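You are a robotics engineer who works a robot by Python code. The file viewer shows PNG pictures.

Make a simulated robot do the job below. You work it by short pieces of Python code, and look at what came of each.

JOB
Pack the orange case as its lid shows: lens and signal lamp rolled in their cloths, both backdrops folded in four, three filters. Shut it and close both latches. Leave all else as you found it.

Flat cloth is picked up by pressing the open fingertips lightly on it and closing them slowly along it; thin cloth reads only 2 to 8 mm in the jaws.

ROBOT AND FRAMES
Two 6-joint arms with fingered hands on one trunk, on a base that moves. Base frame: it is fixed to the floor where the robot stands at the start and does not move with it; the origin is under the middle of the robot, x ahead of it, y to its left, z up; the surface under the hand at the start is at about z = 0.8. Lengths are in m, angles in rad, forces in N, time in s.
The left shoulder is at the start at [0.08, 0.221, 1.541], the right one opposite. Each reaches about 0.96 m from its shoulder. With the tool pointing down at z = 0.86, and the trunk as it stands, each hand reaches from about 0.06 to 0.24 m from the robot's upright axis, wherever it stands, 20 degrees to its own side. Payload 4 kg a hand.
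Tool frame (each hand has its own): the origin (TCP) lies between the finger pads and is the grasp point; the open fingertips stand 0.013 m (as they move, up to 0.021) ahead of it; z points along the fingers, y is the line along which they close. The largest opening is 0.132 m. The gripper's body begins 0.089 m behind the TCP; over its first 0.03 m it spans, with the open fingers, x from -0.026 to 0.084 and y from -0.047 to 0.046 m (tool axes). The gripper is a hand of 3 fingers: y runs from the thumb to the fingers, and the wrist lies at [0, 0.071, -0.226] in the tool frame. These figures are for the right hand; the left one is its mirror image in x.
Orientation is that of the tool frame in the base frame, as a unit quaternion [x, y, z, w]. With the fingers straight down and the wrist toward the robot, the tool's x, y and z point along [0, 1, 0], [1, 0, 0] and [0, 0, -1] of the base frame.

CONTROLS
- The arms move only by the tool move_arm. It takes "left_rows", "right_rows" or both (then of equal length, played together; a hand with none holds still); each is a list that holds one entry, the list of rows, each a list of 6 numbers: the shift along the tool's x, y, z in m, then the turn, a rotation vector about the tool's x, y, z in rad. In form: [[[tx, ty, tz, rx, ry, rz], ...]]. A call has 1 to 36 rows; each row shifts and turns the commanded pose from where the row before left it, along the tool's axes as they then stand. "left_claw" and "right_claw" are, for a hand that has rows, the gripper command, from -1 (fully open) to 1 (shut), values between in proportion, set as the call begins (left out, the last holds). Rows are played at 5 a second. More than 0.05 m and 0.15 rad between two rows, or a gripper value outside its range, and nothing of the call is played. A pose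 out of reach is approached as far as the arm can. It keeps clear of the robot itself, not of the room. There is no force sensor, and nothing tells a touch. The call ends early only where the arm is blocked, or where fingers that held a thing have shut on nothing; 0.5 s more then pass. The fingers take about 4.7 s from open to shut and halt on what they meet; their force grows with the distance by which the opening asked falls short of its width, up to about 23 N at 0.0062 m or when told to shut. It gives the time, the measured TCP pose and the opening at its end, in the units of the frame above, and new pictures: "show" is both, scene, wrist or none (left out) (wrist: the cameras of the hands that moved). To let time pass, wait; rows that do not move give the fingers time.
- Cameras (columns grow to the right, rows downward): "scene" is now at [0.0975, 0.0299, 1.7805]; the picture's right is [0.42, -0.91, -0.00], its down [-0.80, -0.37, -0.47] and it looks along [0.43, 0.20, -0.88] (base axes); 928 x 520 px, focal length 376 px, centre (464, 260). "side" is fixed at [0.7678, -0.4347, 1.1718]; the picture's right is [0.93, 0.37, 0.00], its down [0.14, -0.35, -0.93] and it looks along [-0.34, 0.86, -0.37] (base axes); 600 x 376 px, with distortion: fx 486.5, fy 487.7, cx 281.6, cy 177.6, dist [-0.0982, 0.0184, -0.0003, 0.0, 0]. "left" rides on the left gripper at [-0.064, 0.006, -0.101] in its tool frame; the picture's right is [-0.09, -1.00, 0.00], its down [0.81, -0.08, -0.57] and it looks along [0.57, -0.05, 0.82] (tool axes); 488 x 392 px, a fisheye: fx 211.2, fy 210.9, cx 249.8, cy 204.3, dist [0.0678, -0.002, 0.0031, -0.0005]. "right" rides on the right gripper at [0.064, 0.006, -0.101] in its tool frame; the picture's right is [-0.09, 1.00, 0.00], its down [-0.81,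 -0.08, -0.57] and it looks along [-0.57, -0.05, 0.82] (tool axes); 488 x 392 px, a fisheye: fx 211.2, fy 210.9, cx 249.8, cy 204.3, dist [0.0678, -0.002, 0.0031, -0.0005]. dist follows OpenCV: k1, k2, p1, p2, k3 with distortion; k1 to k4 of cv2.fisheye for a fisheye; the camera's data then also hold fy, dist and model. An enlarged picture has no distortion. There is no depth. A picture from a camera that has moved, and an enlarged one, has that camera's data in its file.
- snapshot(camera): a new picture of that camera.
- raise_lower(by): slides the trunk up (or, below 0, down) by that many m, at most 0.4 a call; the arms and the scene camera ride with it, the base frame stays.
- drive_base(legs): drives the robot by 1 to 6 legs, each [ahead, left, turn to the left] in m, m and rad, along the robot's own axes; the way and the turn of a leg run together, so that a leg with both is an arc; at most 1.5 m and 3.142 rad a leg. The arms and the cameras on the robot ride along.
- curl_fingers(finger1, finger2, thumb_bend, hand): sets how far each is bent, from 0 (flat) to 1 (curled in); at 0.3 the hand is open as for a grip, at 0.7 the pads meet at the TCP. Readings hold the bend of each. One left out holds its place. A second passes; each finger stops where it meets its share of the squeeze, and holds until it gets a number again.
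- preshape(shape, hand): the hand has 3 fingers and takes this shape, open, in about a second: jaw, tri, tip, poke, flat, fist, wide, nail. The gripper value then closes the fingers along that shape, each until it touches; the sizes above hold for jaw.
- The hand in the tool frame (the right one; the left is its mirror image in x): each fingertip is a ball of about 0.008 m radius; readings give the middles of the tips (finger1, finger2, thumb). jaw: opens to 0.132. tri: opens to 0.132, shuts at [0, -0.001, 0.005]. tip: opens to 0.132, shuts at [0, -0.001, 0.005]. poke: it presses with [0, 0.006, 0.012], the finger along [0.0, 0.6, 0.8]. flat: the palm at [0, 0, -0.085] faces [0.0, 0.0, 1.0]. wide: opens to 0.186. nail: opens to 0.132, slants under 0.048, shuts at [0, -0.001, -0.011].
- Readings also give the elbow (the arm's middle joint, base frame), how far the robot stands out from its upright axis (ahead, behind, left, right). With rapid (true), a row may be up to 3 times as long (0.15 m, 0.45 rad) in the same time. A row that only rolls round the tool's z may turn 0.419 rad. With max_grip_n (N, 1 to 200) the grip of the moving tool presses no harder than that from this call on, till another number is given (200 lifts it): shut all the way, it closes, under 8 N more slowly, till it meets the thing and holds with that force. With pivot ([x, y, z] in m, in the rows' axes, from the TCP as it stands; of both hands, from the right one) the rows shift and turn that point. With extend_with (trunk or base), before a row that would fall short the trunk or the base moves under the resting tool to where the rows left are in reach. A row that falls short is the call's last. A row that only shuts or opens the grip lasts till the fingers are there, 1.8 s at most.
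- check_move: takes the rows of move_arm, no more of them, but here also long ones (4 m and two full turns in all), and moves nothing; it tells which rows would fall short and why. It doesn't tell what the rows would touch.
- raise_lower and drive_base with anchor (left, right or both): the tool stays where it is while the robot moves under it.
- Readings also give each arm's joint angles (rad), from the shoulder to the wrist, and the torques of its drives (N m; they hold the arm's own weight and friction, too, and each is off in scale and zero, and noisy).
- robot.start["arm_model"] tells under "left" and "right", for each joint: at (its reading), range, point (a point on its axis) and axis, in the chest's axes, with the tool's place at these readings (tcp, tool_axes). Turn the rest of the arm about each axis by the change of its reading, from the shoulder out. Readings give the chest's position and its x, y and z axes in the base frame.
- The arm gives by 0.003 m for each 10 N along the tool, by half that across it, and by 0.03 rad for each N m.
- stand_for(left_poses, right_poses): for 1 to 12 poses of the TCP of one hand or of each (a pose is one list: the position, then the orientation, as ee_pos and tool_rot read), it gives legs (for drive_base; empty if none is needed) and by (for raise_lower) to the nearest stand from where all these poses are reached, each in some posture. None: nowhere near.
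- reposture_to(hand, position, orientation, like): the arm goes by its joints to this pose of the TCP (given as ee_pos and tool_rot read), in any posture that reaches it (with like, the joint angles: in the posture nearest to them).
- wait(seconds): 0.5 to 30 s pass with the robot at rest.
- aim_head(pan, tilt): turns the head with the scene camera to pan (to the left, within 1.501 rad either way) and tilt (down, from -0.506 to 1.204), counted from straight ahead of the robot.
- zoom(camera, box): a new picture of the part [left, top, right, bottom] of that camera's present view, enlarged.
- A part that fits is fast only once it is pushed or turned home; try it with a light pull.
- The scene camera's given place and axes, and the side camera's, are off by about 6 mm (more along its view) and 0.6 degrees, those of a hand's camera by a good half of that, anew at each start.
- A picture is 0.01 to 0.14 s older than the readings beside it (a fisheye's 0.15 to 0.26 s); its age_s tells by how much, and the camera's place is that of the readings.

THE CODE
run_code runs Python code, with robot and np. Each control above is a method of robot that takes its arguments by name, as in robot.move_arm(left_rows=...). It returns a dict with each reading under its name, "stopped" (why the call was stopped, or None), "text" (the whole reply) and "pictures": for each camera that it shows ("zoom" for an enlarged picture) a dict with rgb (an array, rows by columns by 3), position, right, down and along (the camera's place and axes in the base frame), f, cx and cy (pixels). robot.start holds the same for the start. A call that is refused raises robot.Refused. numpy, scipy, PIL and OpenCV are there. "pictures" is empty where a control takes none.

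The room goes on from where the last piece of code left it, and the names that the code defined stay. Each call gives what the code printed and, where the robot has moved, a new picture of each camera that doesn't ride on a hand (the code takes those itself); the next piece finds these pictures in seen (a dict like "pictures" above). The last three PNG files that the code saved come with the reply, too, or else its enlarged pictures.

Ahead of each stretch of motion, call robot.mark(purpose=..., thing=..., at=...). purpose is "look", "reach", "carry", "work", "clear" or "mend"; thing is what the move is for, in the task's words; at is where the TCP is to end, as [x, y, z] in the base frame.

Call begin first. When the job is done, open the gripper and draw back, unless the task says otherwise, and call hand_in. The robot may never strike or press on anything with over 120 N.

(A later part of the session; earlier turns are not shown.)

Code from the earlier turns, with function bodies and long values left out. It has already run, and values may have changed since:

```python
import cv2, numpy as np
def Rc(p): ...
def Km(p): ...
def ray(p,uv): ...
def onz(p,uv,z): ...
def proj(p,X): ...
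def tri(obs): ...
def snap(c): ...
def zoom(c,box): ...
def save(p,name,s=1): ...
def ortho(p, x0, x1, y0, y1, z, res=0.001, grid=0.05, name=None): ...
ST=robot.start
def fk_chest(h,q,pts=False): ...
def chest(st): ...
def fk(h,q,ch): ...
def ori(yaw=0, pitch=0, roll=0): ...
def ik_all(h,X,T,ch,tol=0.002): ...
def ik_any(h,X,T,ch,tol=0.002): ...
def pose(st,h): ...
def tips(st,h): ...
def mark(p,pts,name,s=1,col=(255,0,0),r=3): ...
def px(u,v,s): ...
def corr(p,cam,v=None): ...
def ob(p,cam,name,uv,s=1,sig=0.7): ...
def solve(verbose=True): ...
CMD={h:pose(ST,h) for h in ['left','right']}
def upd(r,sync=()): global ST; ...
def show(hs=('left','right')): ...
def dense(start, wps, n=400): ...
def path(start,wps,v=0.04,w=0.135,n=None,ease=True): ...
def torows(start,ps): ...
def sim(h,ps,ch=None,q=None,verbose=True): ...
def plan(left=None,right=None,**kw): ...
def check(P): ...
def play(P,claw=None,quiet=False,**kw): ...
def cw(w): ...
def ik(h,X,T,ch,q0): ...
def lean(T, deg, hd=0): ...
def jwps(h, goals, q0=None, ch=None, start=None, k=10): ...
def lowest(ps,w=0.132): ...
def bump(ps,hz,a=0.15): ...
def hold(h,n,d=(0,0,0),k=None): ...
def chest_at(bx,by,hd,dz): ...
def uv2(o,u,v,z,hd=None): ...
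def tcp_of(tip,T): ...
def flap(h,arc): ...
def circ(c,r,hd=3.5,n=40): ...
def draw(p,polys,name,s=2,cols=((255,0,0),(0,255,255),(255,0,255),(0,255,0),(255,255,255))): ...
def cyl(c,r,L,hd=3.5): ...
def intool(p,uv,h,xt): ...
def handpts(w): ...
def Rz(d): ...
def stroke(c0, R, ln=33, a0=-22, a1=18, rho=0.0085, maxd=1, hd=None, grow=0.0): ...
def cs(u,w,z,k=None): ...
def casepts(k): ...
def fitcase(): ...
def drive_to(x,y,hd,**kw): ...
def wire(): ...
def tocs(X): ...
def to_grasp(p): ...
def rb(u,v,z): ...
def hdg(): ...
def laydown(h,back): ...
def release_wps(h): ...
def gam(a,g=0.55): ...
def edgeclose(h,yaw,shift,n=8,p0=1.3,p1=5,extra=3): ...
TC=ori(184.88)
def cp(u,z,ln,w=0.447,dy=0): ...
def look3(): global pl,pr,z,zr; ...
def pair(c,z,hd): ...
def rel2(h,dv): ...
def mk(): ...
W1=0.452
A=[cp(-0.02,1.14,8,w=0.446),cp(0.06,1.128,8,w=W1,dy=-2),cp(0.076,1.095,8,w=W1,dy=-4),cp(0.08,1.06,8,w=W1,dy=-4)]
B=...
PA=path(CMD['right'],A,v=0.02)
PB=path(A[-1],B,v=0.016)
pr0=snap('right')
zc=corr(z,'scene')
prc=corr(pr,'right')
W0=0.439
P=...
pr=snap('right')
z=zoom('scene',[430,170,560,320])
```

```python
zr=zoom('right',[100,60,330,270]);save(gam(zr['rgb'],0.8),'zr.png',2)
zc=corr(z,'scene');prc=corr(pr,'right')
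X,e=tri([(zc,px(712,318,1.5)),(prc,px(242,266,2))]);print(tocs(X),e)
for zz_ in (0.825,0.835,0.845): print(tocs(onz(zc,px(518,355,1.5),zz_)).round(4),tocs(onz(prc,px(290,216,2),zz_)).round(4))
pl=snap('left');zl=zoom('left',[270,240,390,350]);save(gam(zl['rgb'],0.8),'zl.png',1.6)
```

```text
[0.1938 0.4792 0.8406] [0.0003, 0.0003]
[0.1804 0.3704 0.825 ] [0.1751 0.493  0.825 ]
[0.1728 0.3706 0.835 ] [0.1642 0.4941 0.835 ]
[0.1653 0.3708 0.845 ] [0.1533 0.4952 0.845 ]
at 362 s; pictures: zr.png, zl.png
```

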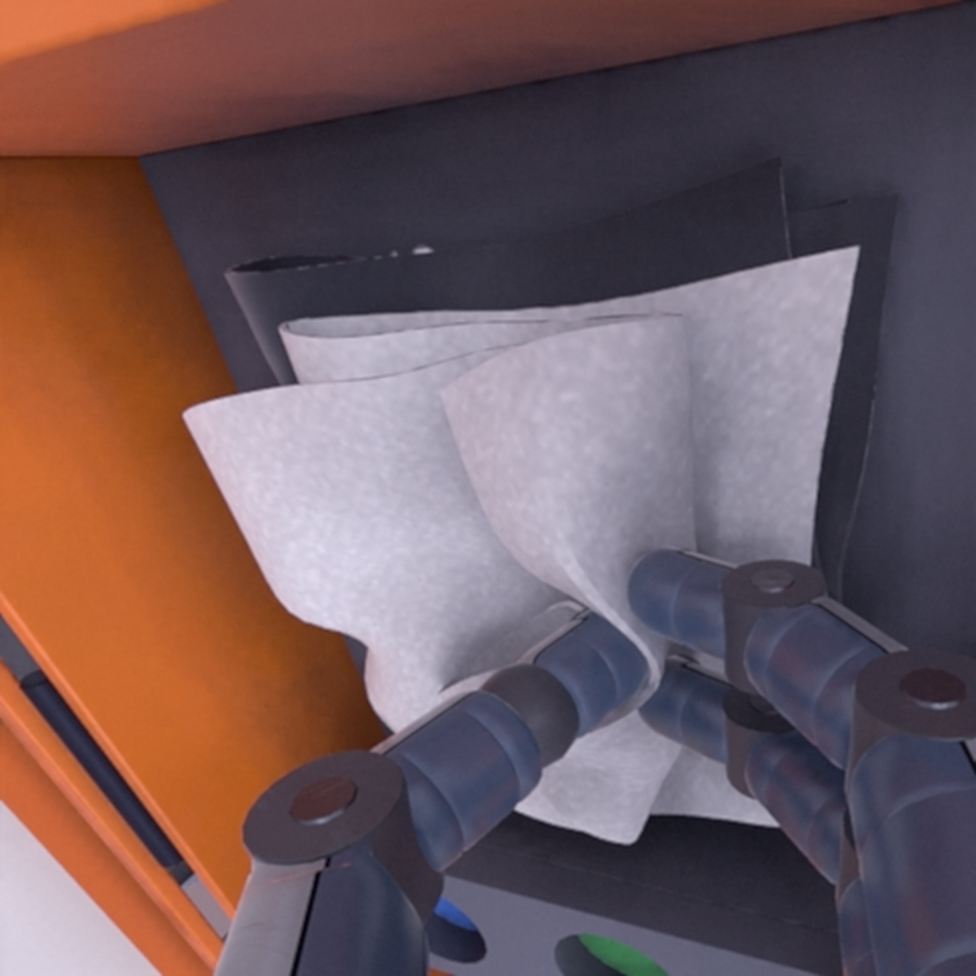

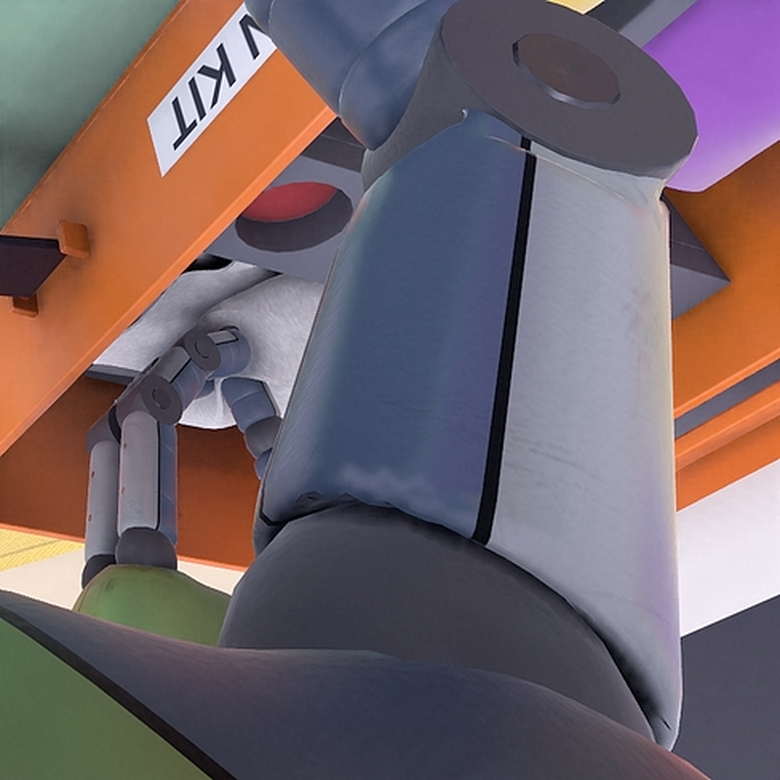

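```python
P={'right':hold('right',3)+path(CMD['right'],[cp(0.084,0.865,16,w=W0),cp(0.076,0.89,10,w=W0),cp(0.06,0.925,6,w=W0)],v=0.015)}
robot.mark(purpose='clear',thing='white backdrop',at=P['right'][-1][0].tolist())
play(P,claw=cw(0.03))
pr=snap('right');save(gam(pr['rgb'],0.8),'r.png',2)
zr=zoom('right',[100,50,330,250]);save(gam(zr['rgb'],0.8),'zr.png',2)
z=zoom('scene',[430,190,540,300]);save(gam(z['rgb'],0.8),'z.png',1.5)
```

```text
right X [ 0.7361 -0.6657  0.926 ] err mm [0.4 0.7 1. ] rot err [ 0.003 -0.004  0.001] w 0.03 q [-0.335, 0.354, 0.0, 1.377, -0.291, -0.969, -2.737]
t 364.9 stopped None chest [0.0791, -0.6688, 1.4655] base [0.0754, -0.6706, 0.086]
at 365 s; pictures: scene, side, r.png, zr.png, z.png
```

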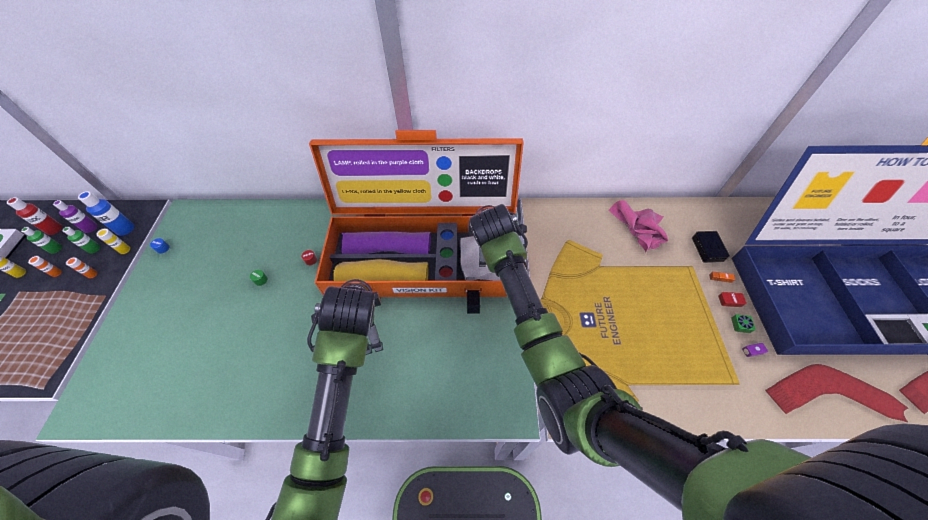

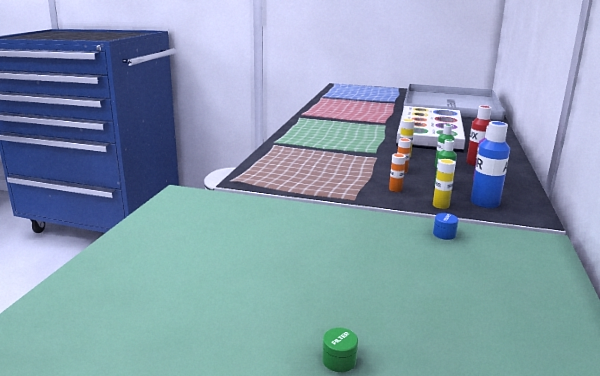

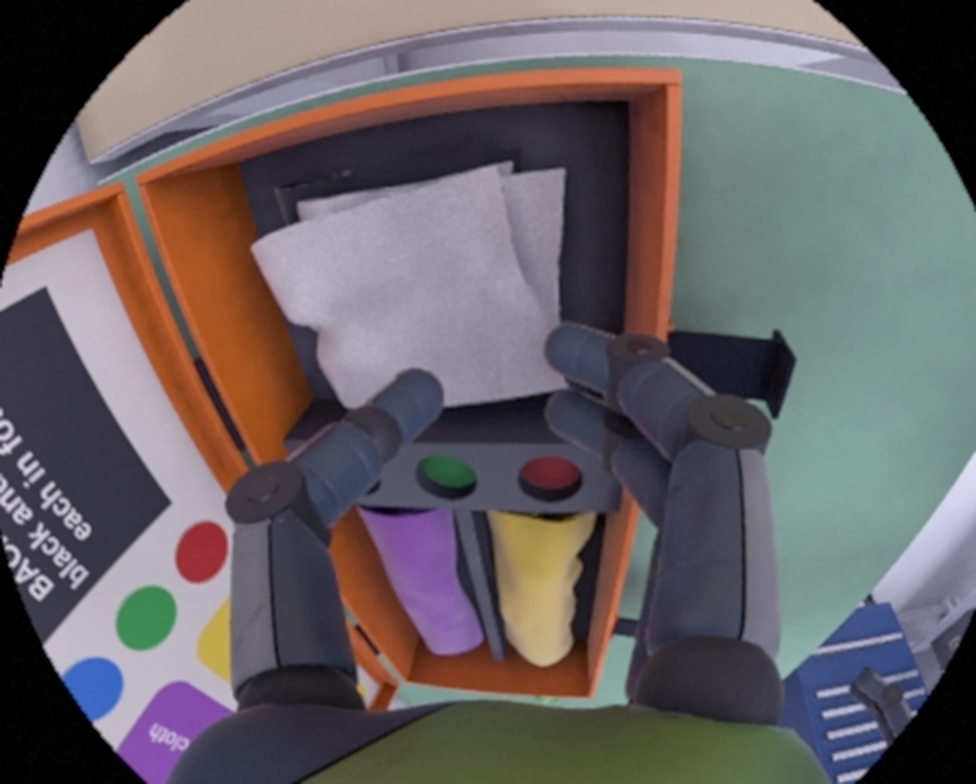

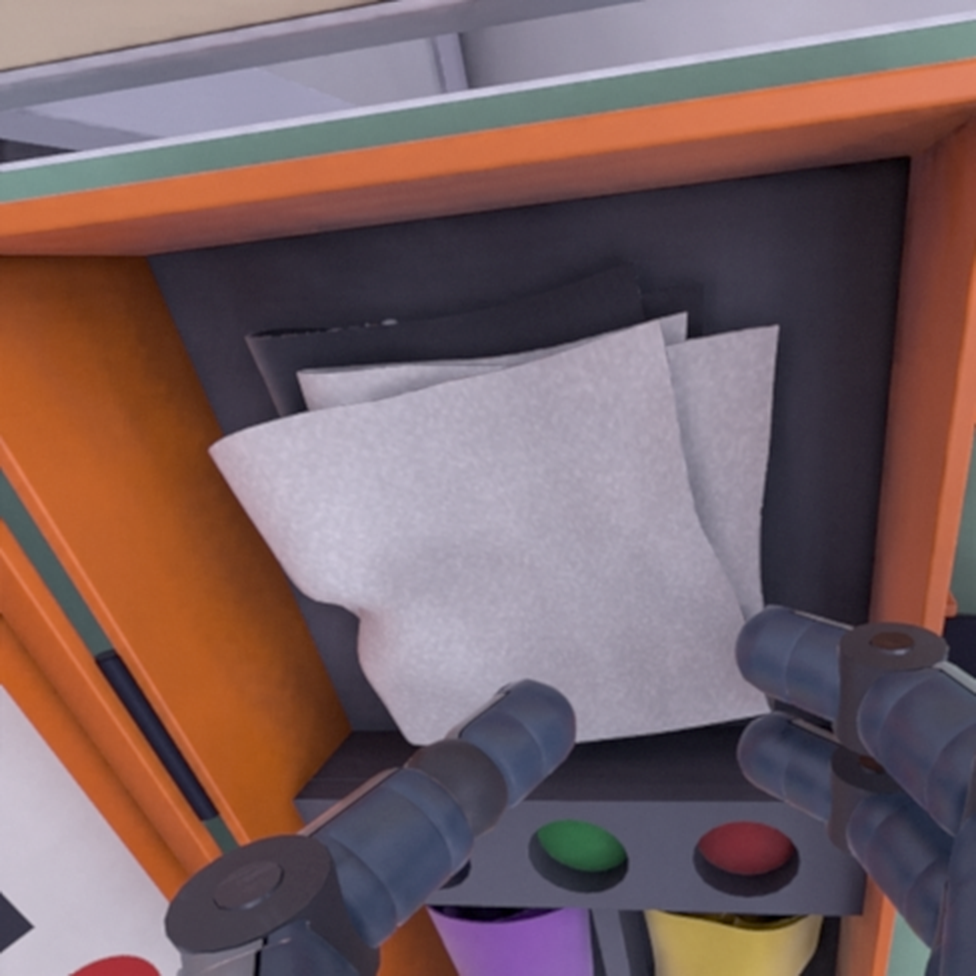

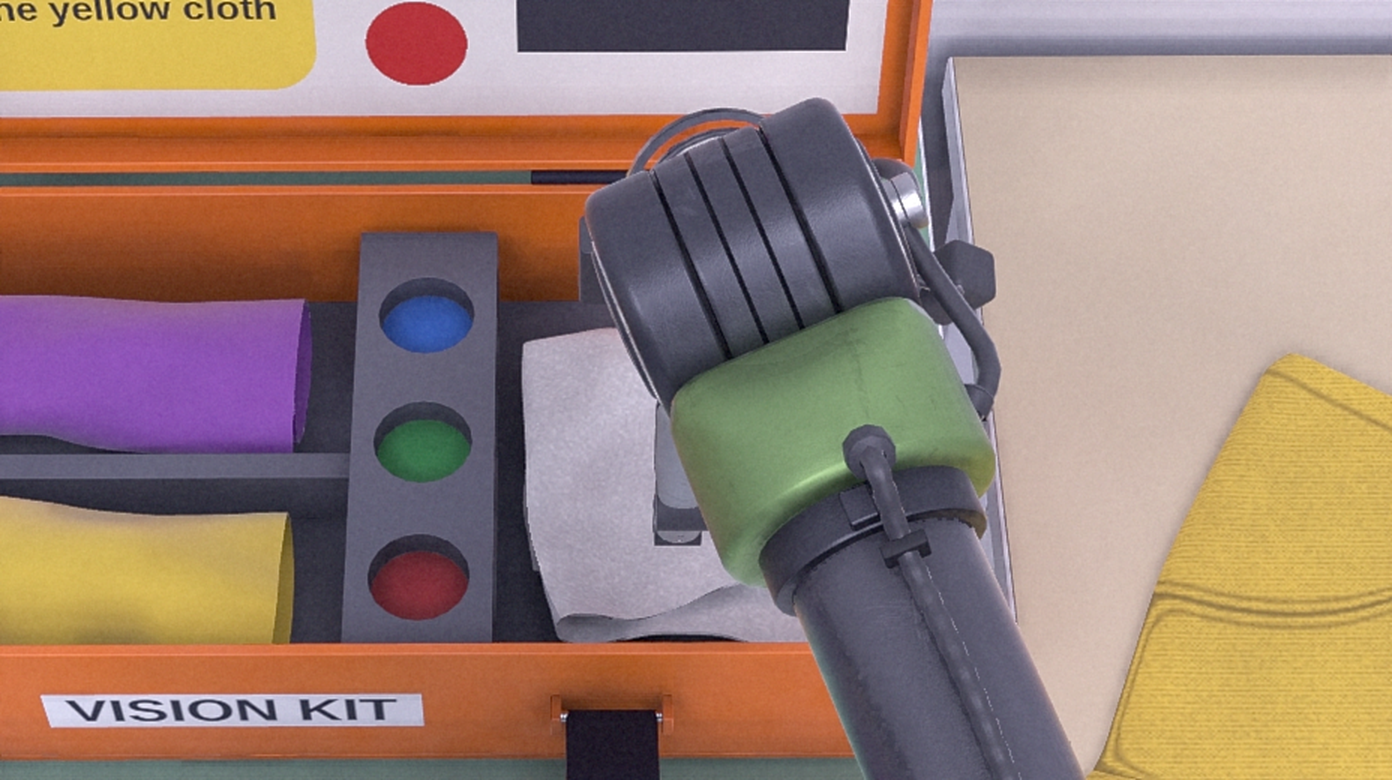

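```python
zc=corr(z,'scene');zrc=corr(zr,'right')
for nm,uv in dict(inner=(778,325),bottom=(686,312),outer=(659,320),ofold=(210,447),ifold=(299,371),dimple=(358,615),ledge=(412,742),blk=(248,335),blkc=(702,290)).items():
    print(nm,[tocs(onz(zrc,px(*uv,2),h)).round(3)[:2] for h in (0.815,0.825,0.835)])
for nm,uv in dict(fl=(523,343),nl=(565,640),nl2=(560,615)).items():
    print(nm,[tocs(onz(zc,px(*uv,1.5),h)).round(3)[:2] for h in (0.815,0.825,0.835)])
```

```text
inner [array([0.034, 0.493]), array([0.034, 0.493]), array([0.034, 0.494])]
bottom [array([0.058, 0.498]), array([0.057, 0.498]), array([0.056, 0.499])]
outer [array([0.066, 0.497]), array([0.064, 0.497]), array([0.063, 0.498])]
ofold [array([0.215, 0.474]), array([0.207, 0.476]), array([0.198, 0.478])]
ifold [array([0.175, 0.493]), array([0.169, 0.494]), array([0.162, 0.494])]
dimple [array([0.186, 0.415]), array([0.179, 0.419]), array([0.172, 0.423])]
ledge [array([0.184, 0.357]), array([0.177, 0.364]), array([0.17 , 0.371])]
blk [array([0.187, 0.503]), array([0.18 , 0.503]), array([0.173, 0.504])]
blkc [array([0.054, 0.502]), array([0.053, 0.503]), array([0.052, 0.503])]
fl [array([0.188, 0.37 ]), array([0.18, 0.37]), array([0.172, 0.37 ])]
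nl [array([0.043, 0.387]), array([0.037, 0.387]), array([0.031, 0.387])]
nl2 [array([0.054, 0.385]), array([0.048, 0.385]), array([0.042, 0.385])]
at 365 s; pictures: none, as the robot has not moved
```

```python
tt=np.array(ST['right_fingertips'][2]);print(tt)
def thumbpose(u,w,z,ln=-14):
    T=lean(TC,ln,4.88);return (cs(u,w,z)-T@tt,T)
wps=[thumbpose(0.125,0.46,0.885,-6),thumbpose(0.138,0.467,0.85),thumbpose(0.138,0.467,0.8275)]
P=plan(right=wps,v=0.016)
sim('right',P['right'])
x,t=P['right'][-1];print(np.array([tocs(x+t@q) for q in handpts(0.03)]).round(3))
robot.mark(purpose='mend',thing='white backdrop',at=x.tolist())
play(P)
print(tocs(tips(ST,'right')[2]),ST['right_joint torques'])
pr=snap('right');save(gam(pr['rgb'],0.8),'r.png',2)
```

```text
[ 0.0002 -0.0246  0.0035]
right 9 rows; max err 0.0196 at 8 
 qmin [-0.32  0.39  0.    0.21 -0.27 -0.97 -2.83] qmax [-0.22  0.93  0.    1.3  -0.16 -0.61 -2.75] 
 qend [-0.22  0.9   0.    0.21 -0.17 -0.61 -2.8 ] lowest elbow [ 0.34 -0.81  1.13]
[[0.091 0.455 0.838]
 [0.08  0.455 0.892]
 [0.108 0.455 0.931]
 [0.091 0.479 0.838]
 [0.08  0.479 0.892]
 [0.108 0.479 0.931]
 [0.136 0.467 0.826]
 [0.172 0.467 0.869]
 [0.178 0.467 0.924]
 [0.139 0.542 0.934]
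 [0.139 0.392 0.934]]
right X [ 0.7913 -0.6878  0.867 ] err mm [-1.5  1.6 30.2] rot err [ 0.001 -0.029  0.002] w 0.03 q [-0.23, 0.96, 0.0, 0.18, -0.173, -0.672, -2.805]
t 367.1 stopped None chest [0.0796, -0.6689, 1.4656] base [0.0754, -0.6706, 0.086]
[0.1369 0.4653 0.8583] [-0.37, 22.1, 0.54, 5.43, -0.26, 0.13, -0.14]
at 367 s; pictures: scene, side, r.png
```

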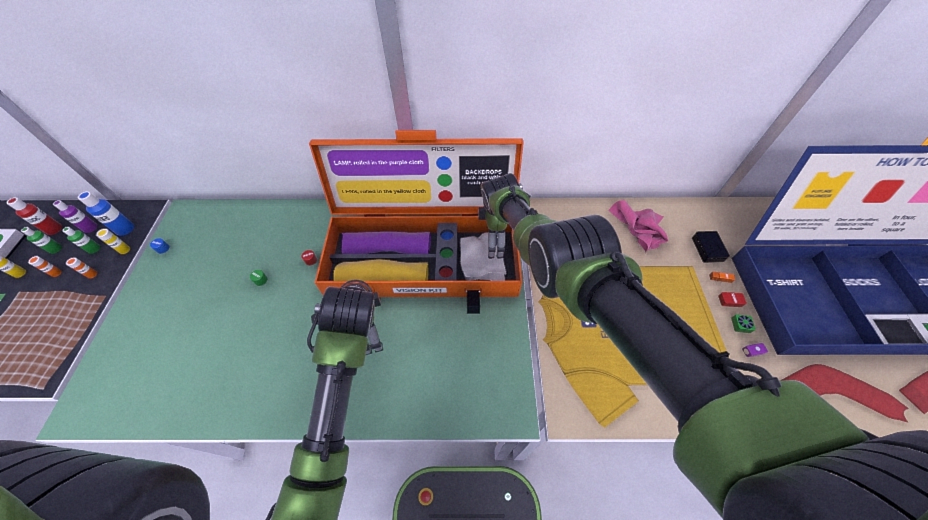

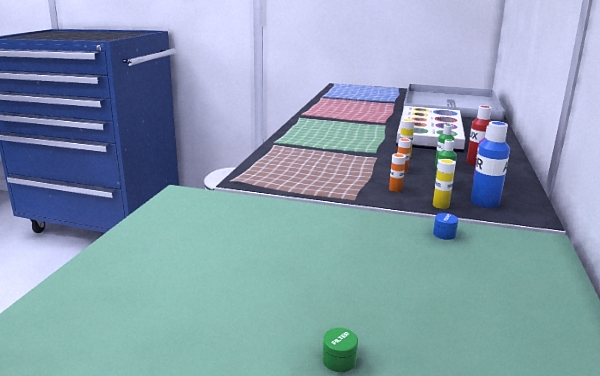

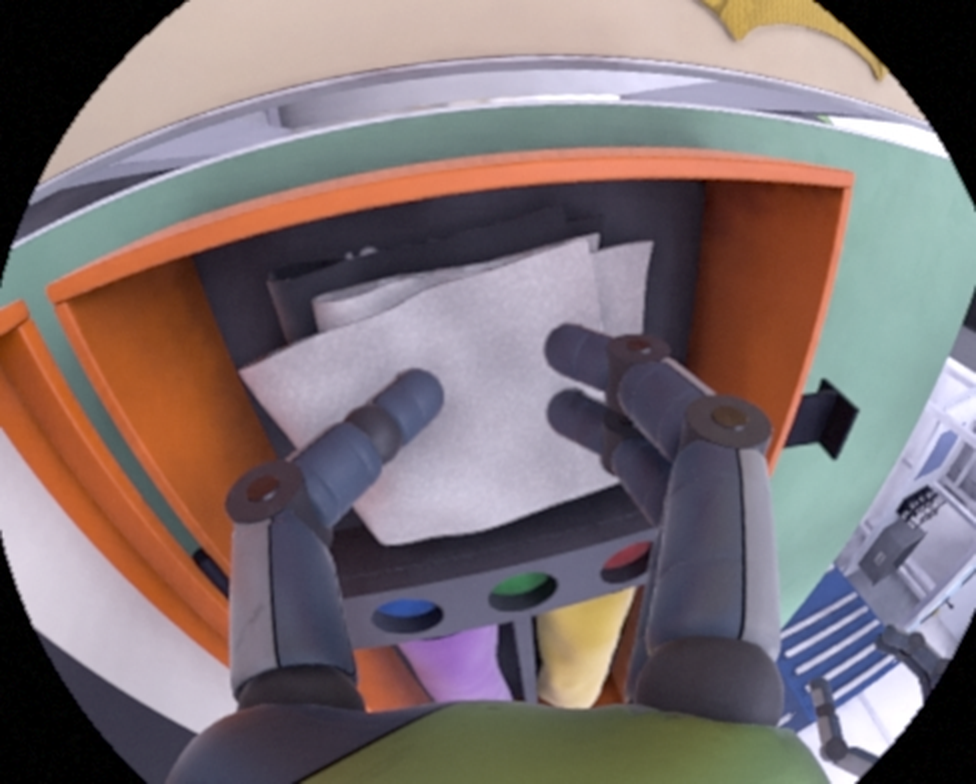

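```python
print(ST['text'][-900:])
CMD['right']=pose(ST,'right')
ft=np.mean(np.array(ST['right_fingertips'][:2]),0);print(ft)
def fingerpose(u,w,z,ln=14):
    T=lean(TC,ln,4.88);return (cs(u,w,z)-T@ft,T)
wps=[fingerpose(0.115,0.466,0.858,3),fingerpose(0.128,0.467,0.842),fingerpose(0.128,0.467,0.8275)]
P=plan(right=wps,v=0.012,w=0.1)
sim('right',P['right'])
x,t=P['right'][-1];print(np.array([tocs(x+t@q) for q in handpts(0.03)]).round(3))
print(robot.check_move(right_rows=[torows(CMD['right'],P['right'])])['text'][:500])
```

```text
1]
right_ee_pos: [0.7913, -0.6878, 0.867]
right_tool_rot: [0.733, -0.672, -0.072, 0.08]
right_width: 0.03
right_shape: jaw
right_bend: [0.61, 0.61, 0.61]
right_fingertips: [[0.012, 0.0228, 0.0045], [-0.0117, 0.0239, 0.0057], [0.0002, -0.0246, 0.0035]]
right_joint angles: [-0.23, 0.96, 0.0, 0.18, -0.173, -0.672, -2.805]
right_joint torques: [-0.37, 22.1, 0.54, 5.43, -0.26, 0.13, -0.14]
right_elbow: [0.487, -0.781, 1.282]
right hand out of reach, approached as far as the arm can: row 7 (row 7: the arm is stretched; short by 0.009 m and 0.035 rad)
right joints allow a turn about the tool's z of: [0.0, 0.0]
trunk travel left (down, up): [-0.718, 0.122]
robot x, y, heading: [0.0754, -0.6706, 0.086]
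stands out: [0.79, 0.29, 0.3, 0.31]
chest position: [0.0796, -0.6689, 1.4656]
chest axes: [[0.9964, 0.0849, -0.0024], [-0.0849, 0.9964, -0.0003], [0.0024, 0.0005, 1.0]]
head pan, tilt: [0.0, 0.977]
[0.0001 0.0234 0.0051]
right 7 rows; max err 0.0003 at 0 
 qmin [-0.25  0.61  0.    0.21 -0.58 -0.69 -2.78] qmax [-0.23  0.94  0.    0.72 -0.2  -0.38 -2.44] 
 qend [-0.25  0.63  0.    0.62 -0.58 -0.38 -2.44] lowest elbow [ 0.4  -0.8   1.18]
[[0.128 0.455 0.828]
 [0.093 0.455 0.87 ]
 [0.099 0.455 0.918]
 [0.128 0.479 0.828]
 [0.093 0.479 0.87 ]
 [0.099 0.479 0.918]
 [0.173 0.467 0.839]
 [0.184 0.467 0.893]
 [0.164 0.467 0.945]
 [0.125 0.542 0.935]
 [0.125 0.392 0.935]]
every row is in reach
right fingertips at the last pose, as now bent (base frame): [[0.805, -0.701, 0.828], [0.803, -0.677, 0.827], [0.85, -0.685, 0.841]]
at 367 s; pictures: scene, side
```

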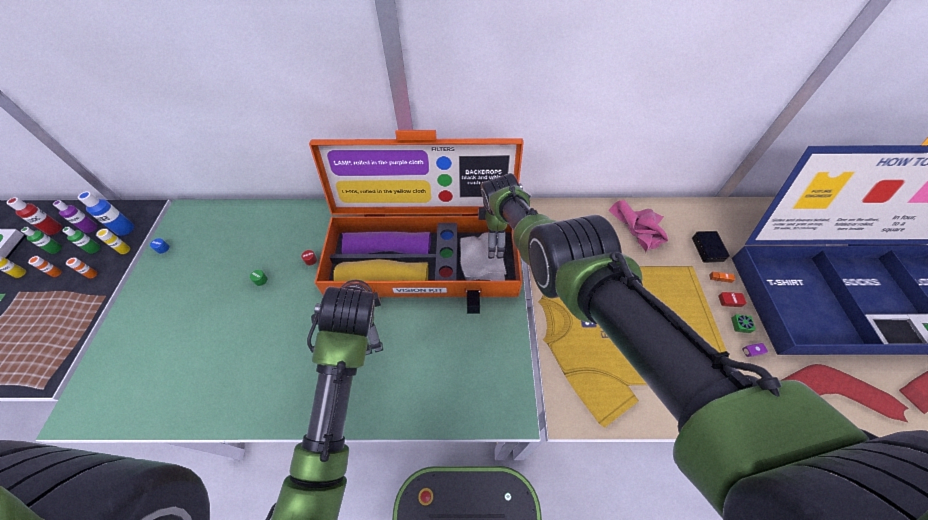

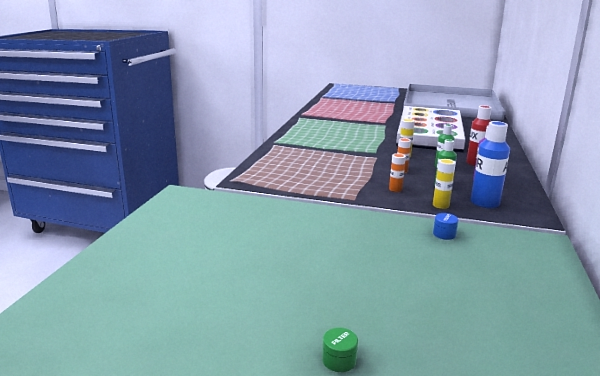

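```python
_play=play
def play(P,claw=None,quiet=False,chk=True,**kw):
    if chk:
        t=robot.check_move(**{h+'_rows':[torows(CMD[h],P[h][:36])] for h in P})['text']
        assert t.startswith('every'),t[:600]
    r=_play(P,claw=claw,quiet=quiet,**kw)
    if 'out of reach' in r['text']:
        print([l for l in r['text'].split('\n') if 'out of reach' in l])
        for h in P: CMD[h]=pose(ST,h)
        raise RuntimeError('short')
    return r
play(P)
print([tocs(t).round(4) for t in tips(ST,'right')],ST['right_joint torques'])
pr=snap('right');save(gam(pr['rgb'],0.8),'r.png',2)
```

```text
right X [ 0.8256 -0.6869  0.8395] err mm [-1.6 -0.4  1.4] rot err [-0.001  0.002  0.   ] w 0.03 q [-0.253, 0.588, 0.0, 0.698, -0.531, -0.41, -2.498]
t 368.9 stopped None chest [0.0795, -0.6688, 1.4657] base [0.0754, -0.6706, 0.086]
[array([0.1268, 0.4791, 0.8297]), array([0.126 , 0.4554, 0.8282]), array([0.1719, 0.4675, 0.8417])] [-0.5, 17.93, 0.41, 5.88, -0.22, 0.36, -0.15]
at 369 s; pictures: scene, side, r.png
```

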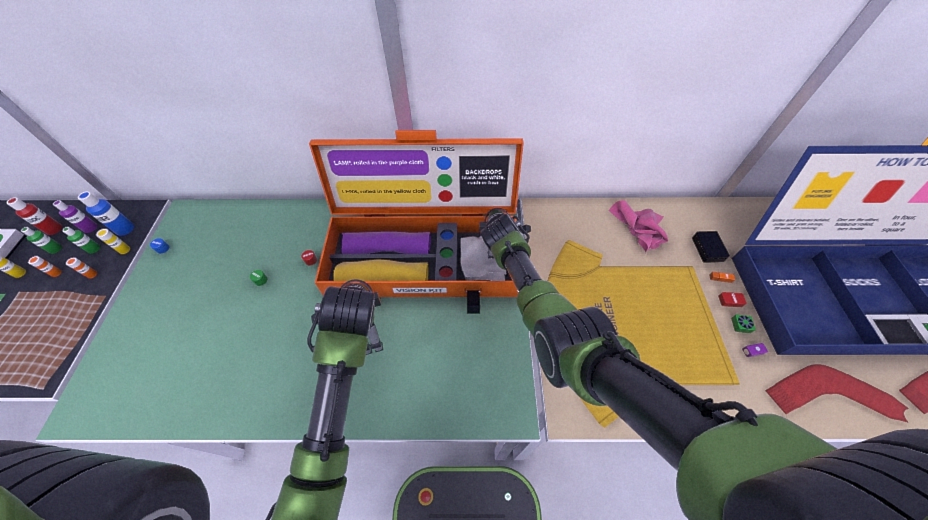

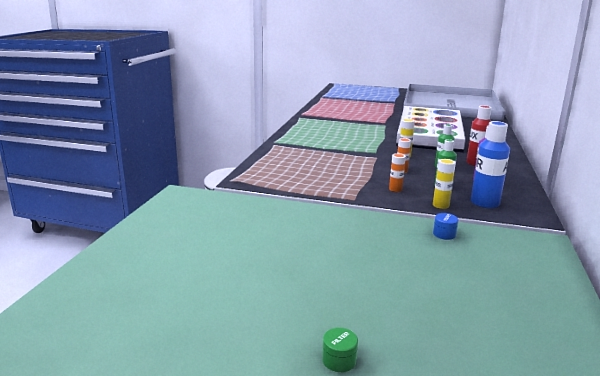

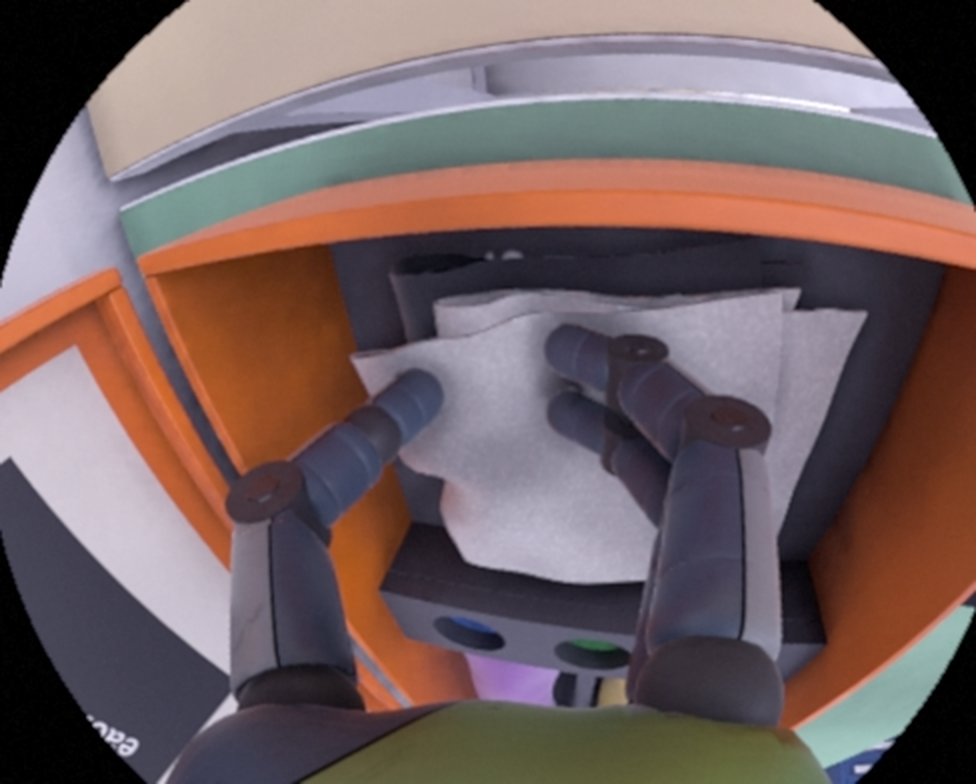

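```python
P={'right':[fingerpose(0.128,0.467,0.8255)]+path(fingerpose(0.128,0.467,0.8255),[fingerpose(0.113,0.469,0.825)],v=0.005)}
play(P)
print([tocs(t).round(4) for t in tips(ST,'right')],ST['right_joint torques'])
pr=snap('right');save(gam(pr['rgb'],0.8),'r.png',2)
```

```text
right X [ 0.8115 -0.69    0.837 ] err mm [-0.9 -0.2  1.4] rot err [-0.001  0.002  0.   ] w 0.0296 q [-0.257, 0.527, 0.0, 0.798, -0.496, -0.445, -2.536]
t 370.7 stopped None chest [0.0791, -0.6688, 1.4657] base [0.0754, -0.6706, 0.086]
[array([0.1134, 0.4805, 0.8278]), array([0.1117, 0.4573, 0.8257]), array([0.1576, 0.4694, 0.8392])] [-0.25, 15.97, 0.44, 4.71, -0.19, 0.06, -0.2]
at 371 s; pictures: scene, side, r.png
```

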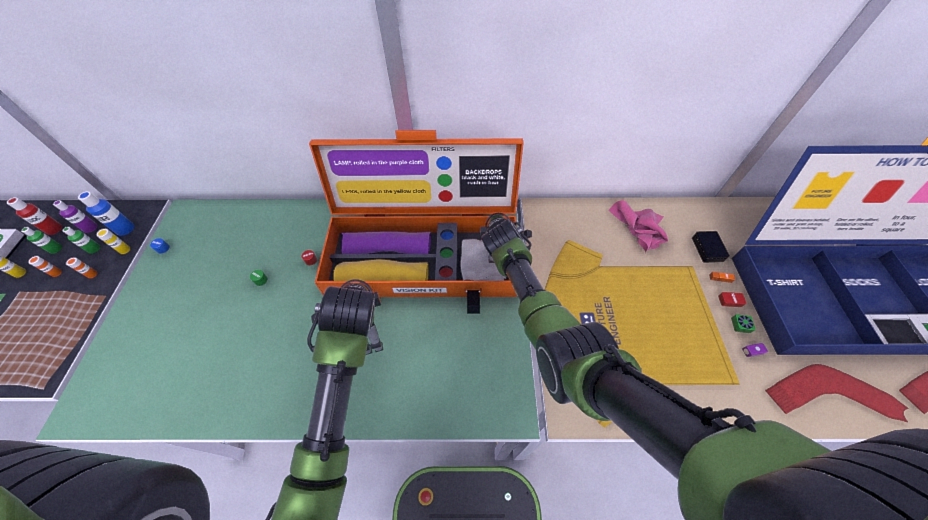

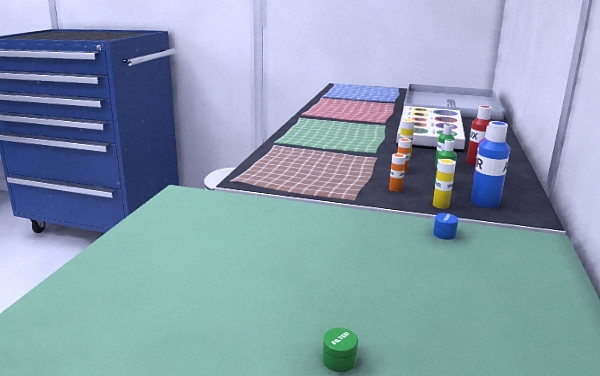

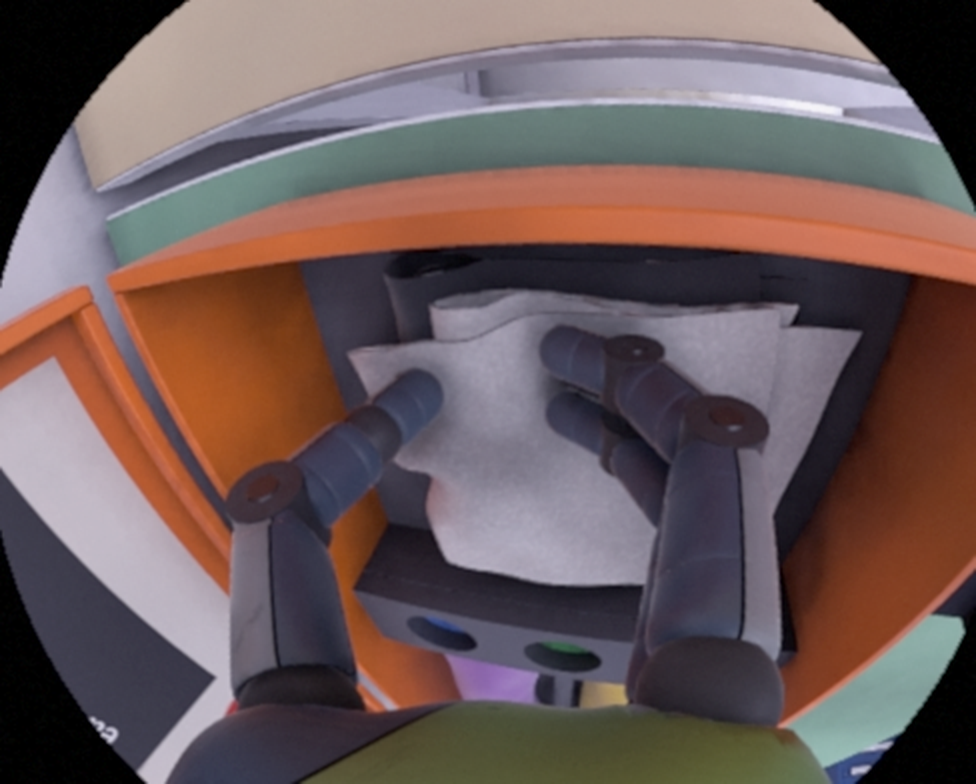

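```python
prc=corr(pr,'right')
for nm,uv,h in [('inner',(862,332),0.82),('bottom',(798,305),0.822),('outer',(779,308),0.826),('ofold',(348,354),0.84),('ifold',(431,310),0.826),('blk',(386,270),0.82),('dimple',(430,480),0.835)]:
    print(nm,tocs(onz(prc,px(*uv,2),h)).round(3))
zr=zoom('right',[160,110,320,250]);save(gam(zr['rgb'],0.7),'zr.png',2)
zr2=zoom('right',[300,110,450,260]);save(gam(zr2['rgb'],0.7),'zr2.png',2)
z=zoom('scene',[430,190,540,300]);save(gam(z['rgb'],0.8),'z.png',1.5)
```

```text
inner [0.021 0.49  0.82 ]
bottom [0.046 0.497 0.822]
outer [0.053 0.497 0.826]
ofold [0.177 0.484 0.84 ]
ifold [0.152 0.492 0.826]
blk [0.169 0.504 0.82 ]
dimple [0.162 0.427 0.835]
at 371 s; pictures: zr.png, zr2.png, z.png
```

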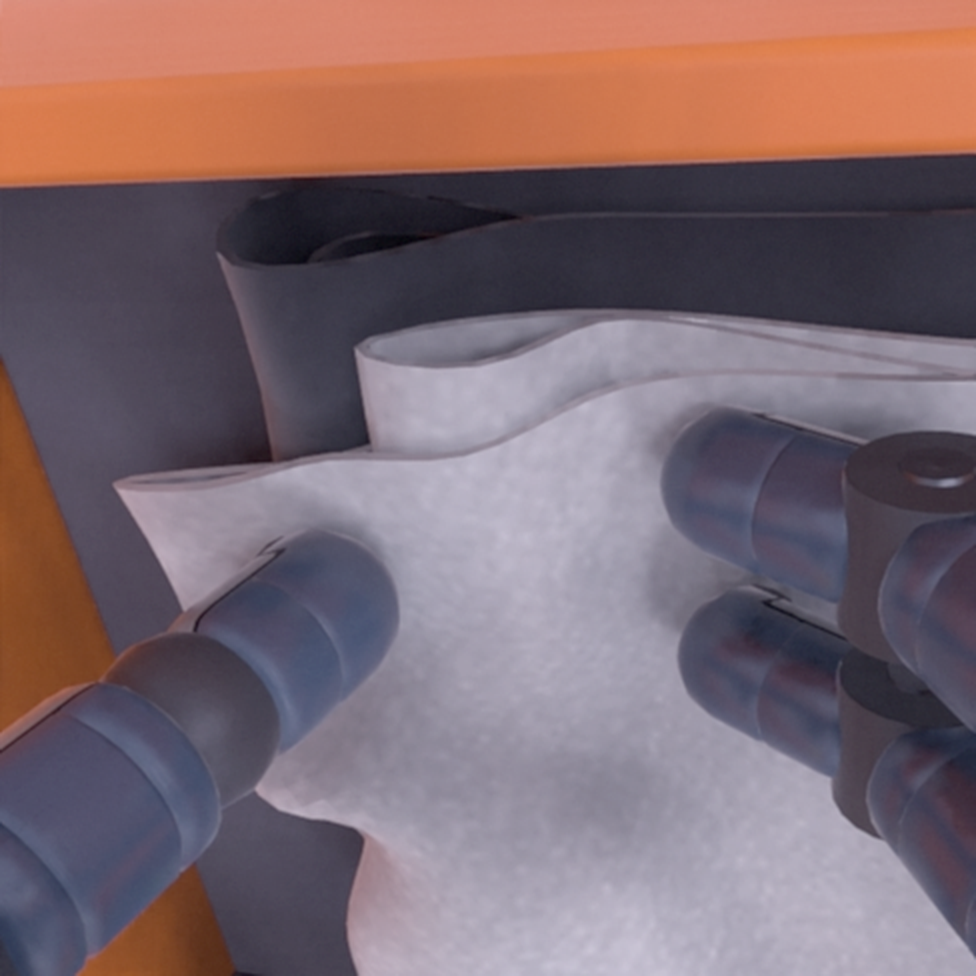

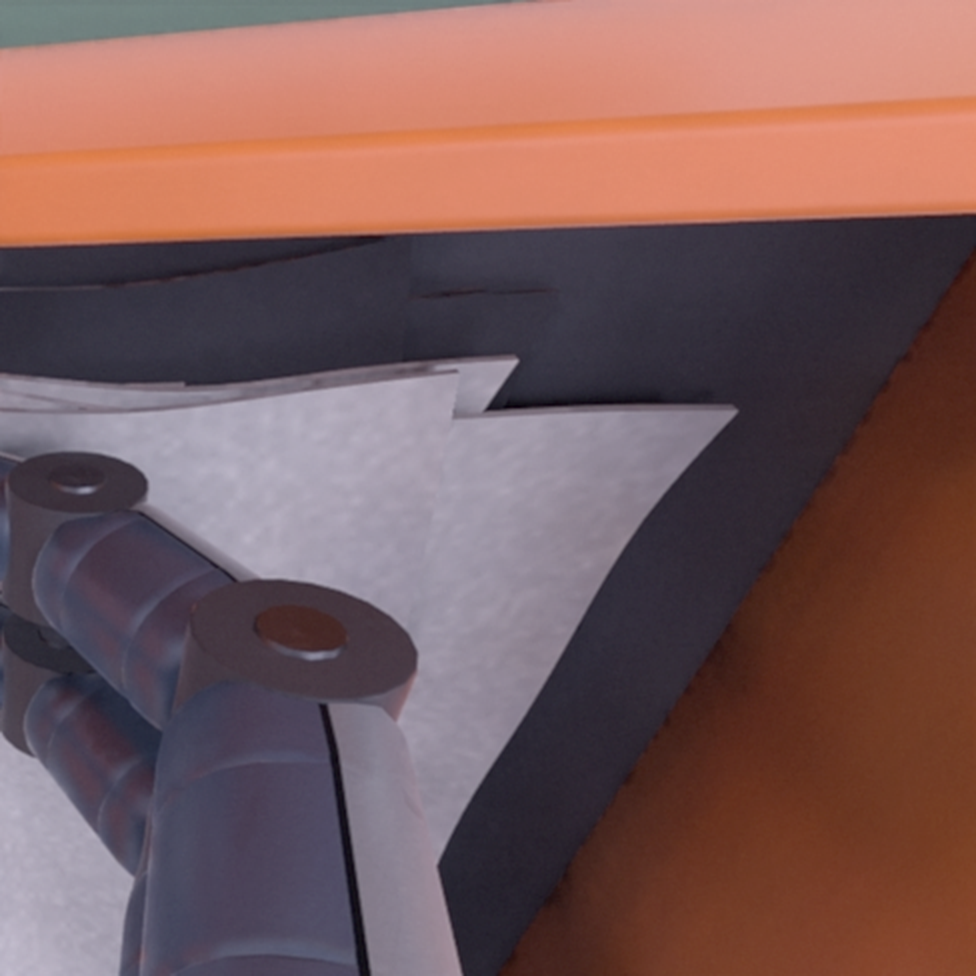

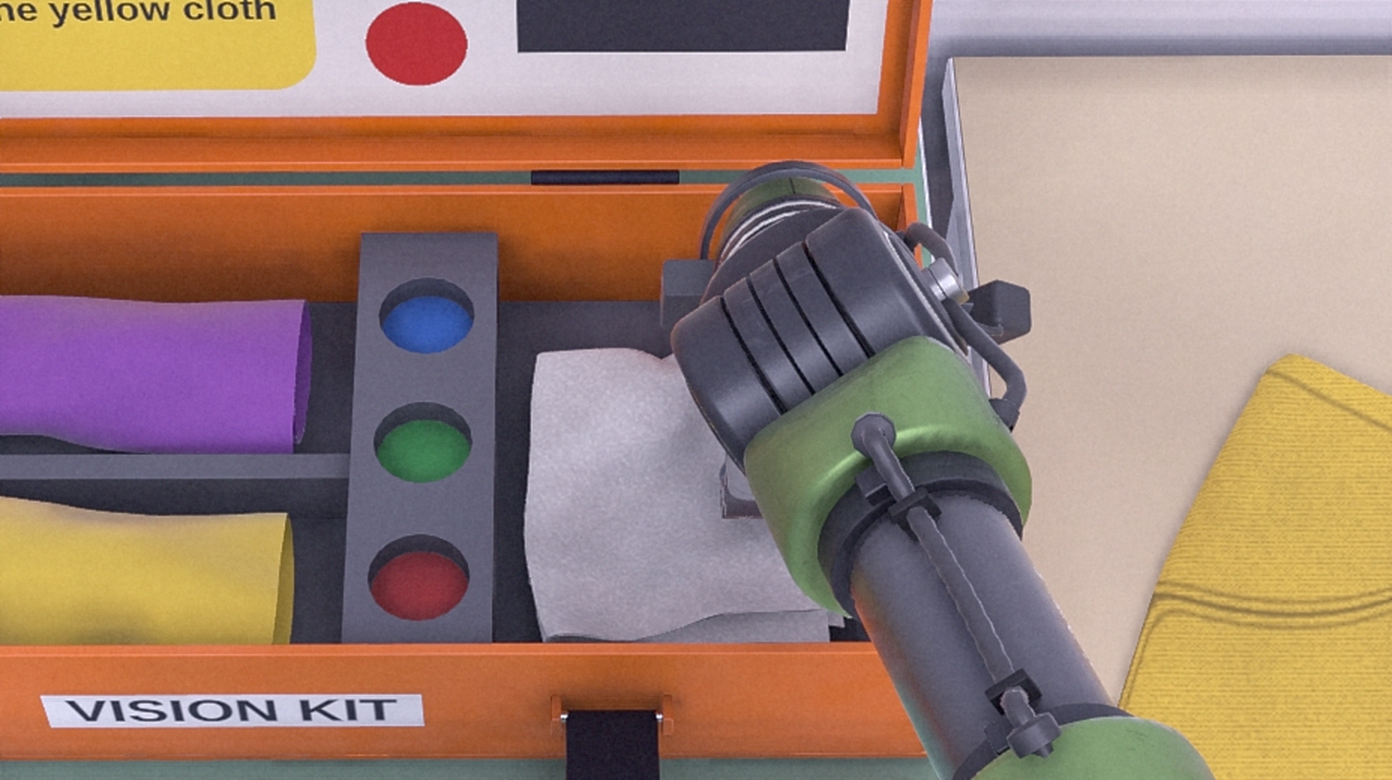

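```python
P={'right':path(CMD['right'],[fingerpose(0.133,0.468,0.825)],v=0.006)}
P['right']+=path(P['right'][-1],[fingerpose(0.131,0.467,0.845),fingerpose(0.115,0.458,0.862)],v=0.014)
play(P)
pr=snap('right');save(gam(pr['rgb'],0.8),'r.png',2)
z=zoom('scene',[430,190,540,300]);save(gam(z['rgb'],0.8),'z.png',1.5)
```

```text
right X [ 0.8119 -0.6793  0.8737] err mm [-1.6 -0.6  1.1] rot err [-0.001  0.002  0.   ] w 0.0296 q [-0.274, 0.497, 0.0, 0.958, -0.417, -0.571, -2.62]
t 373.2 stopped None chest [0.0792, -0.6688, 1.4656] base [0.0754, -0.6706, 0.086]
at 373 s; pictures: scene, side, r.png, z.png
```

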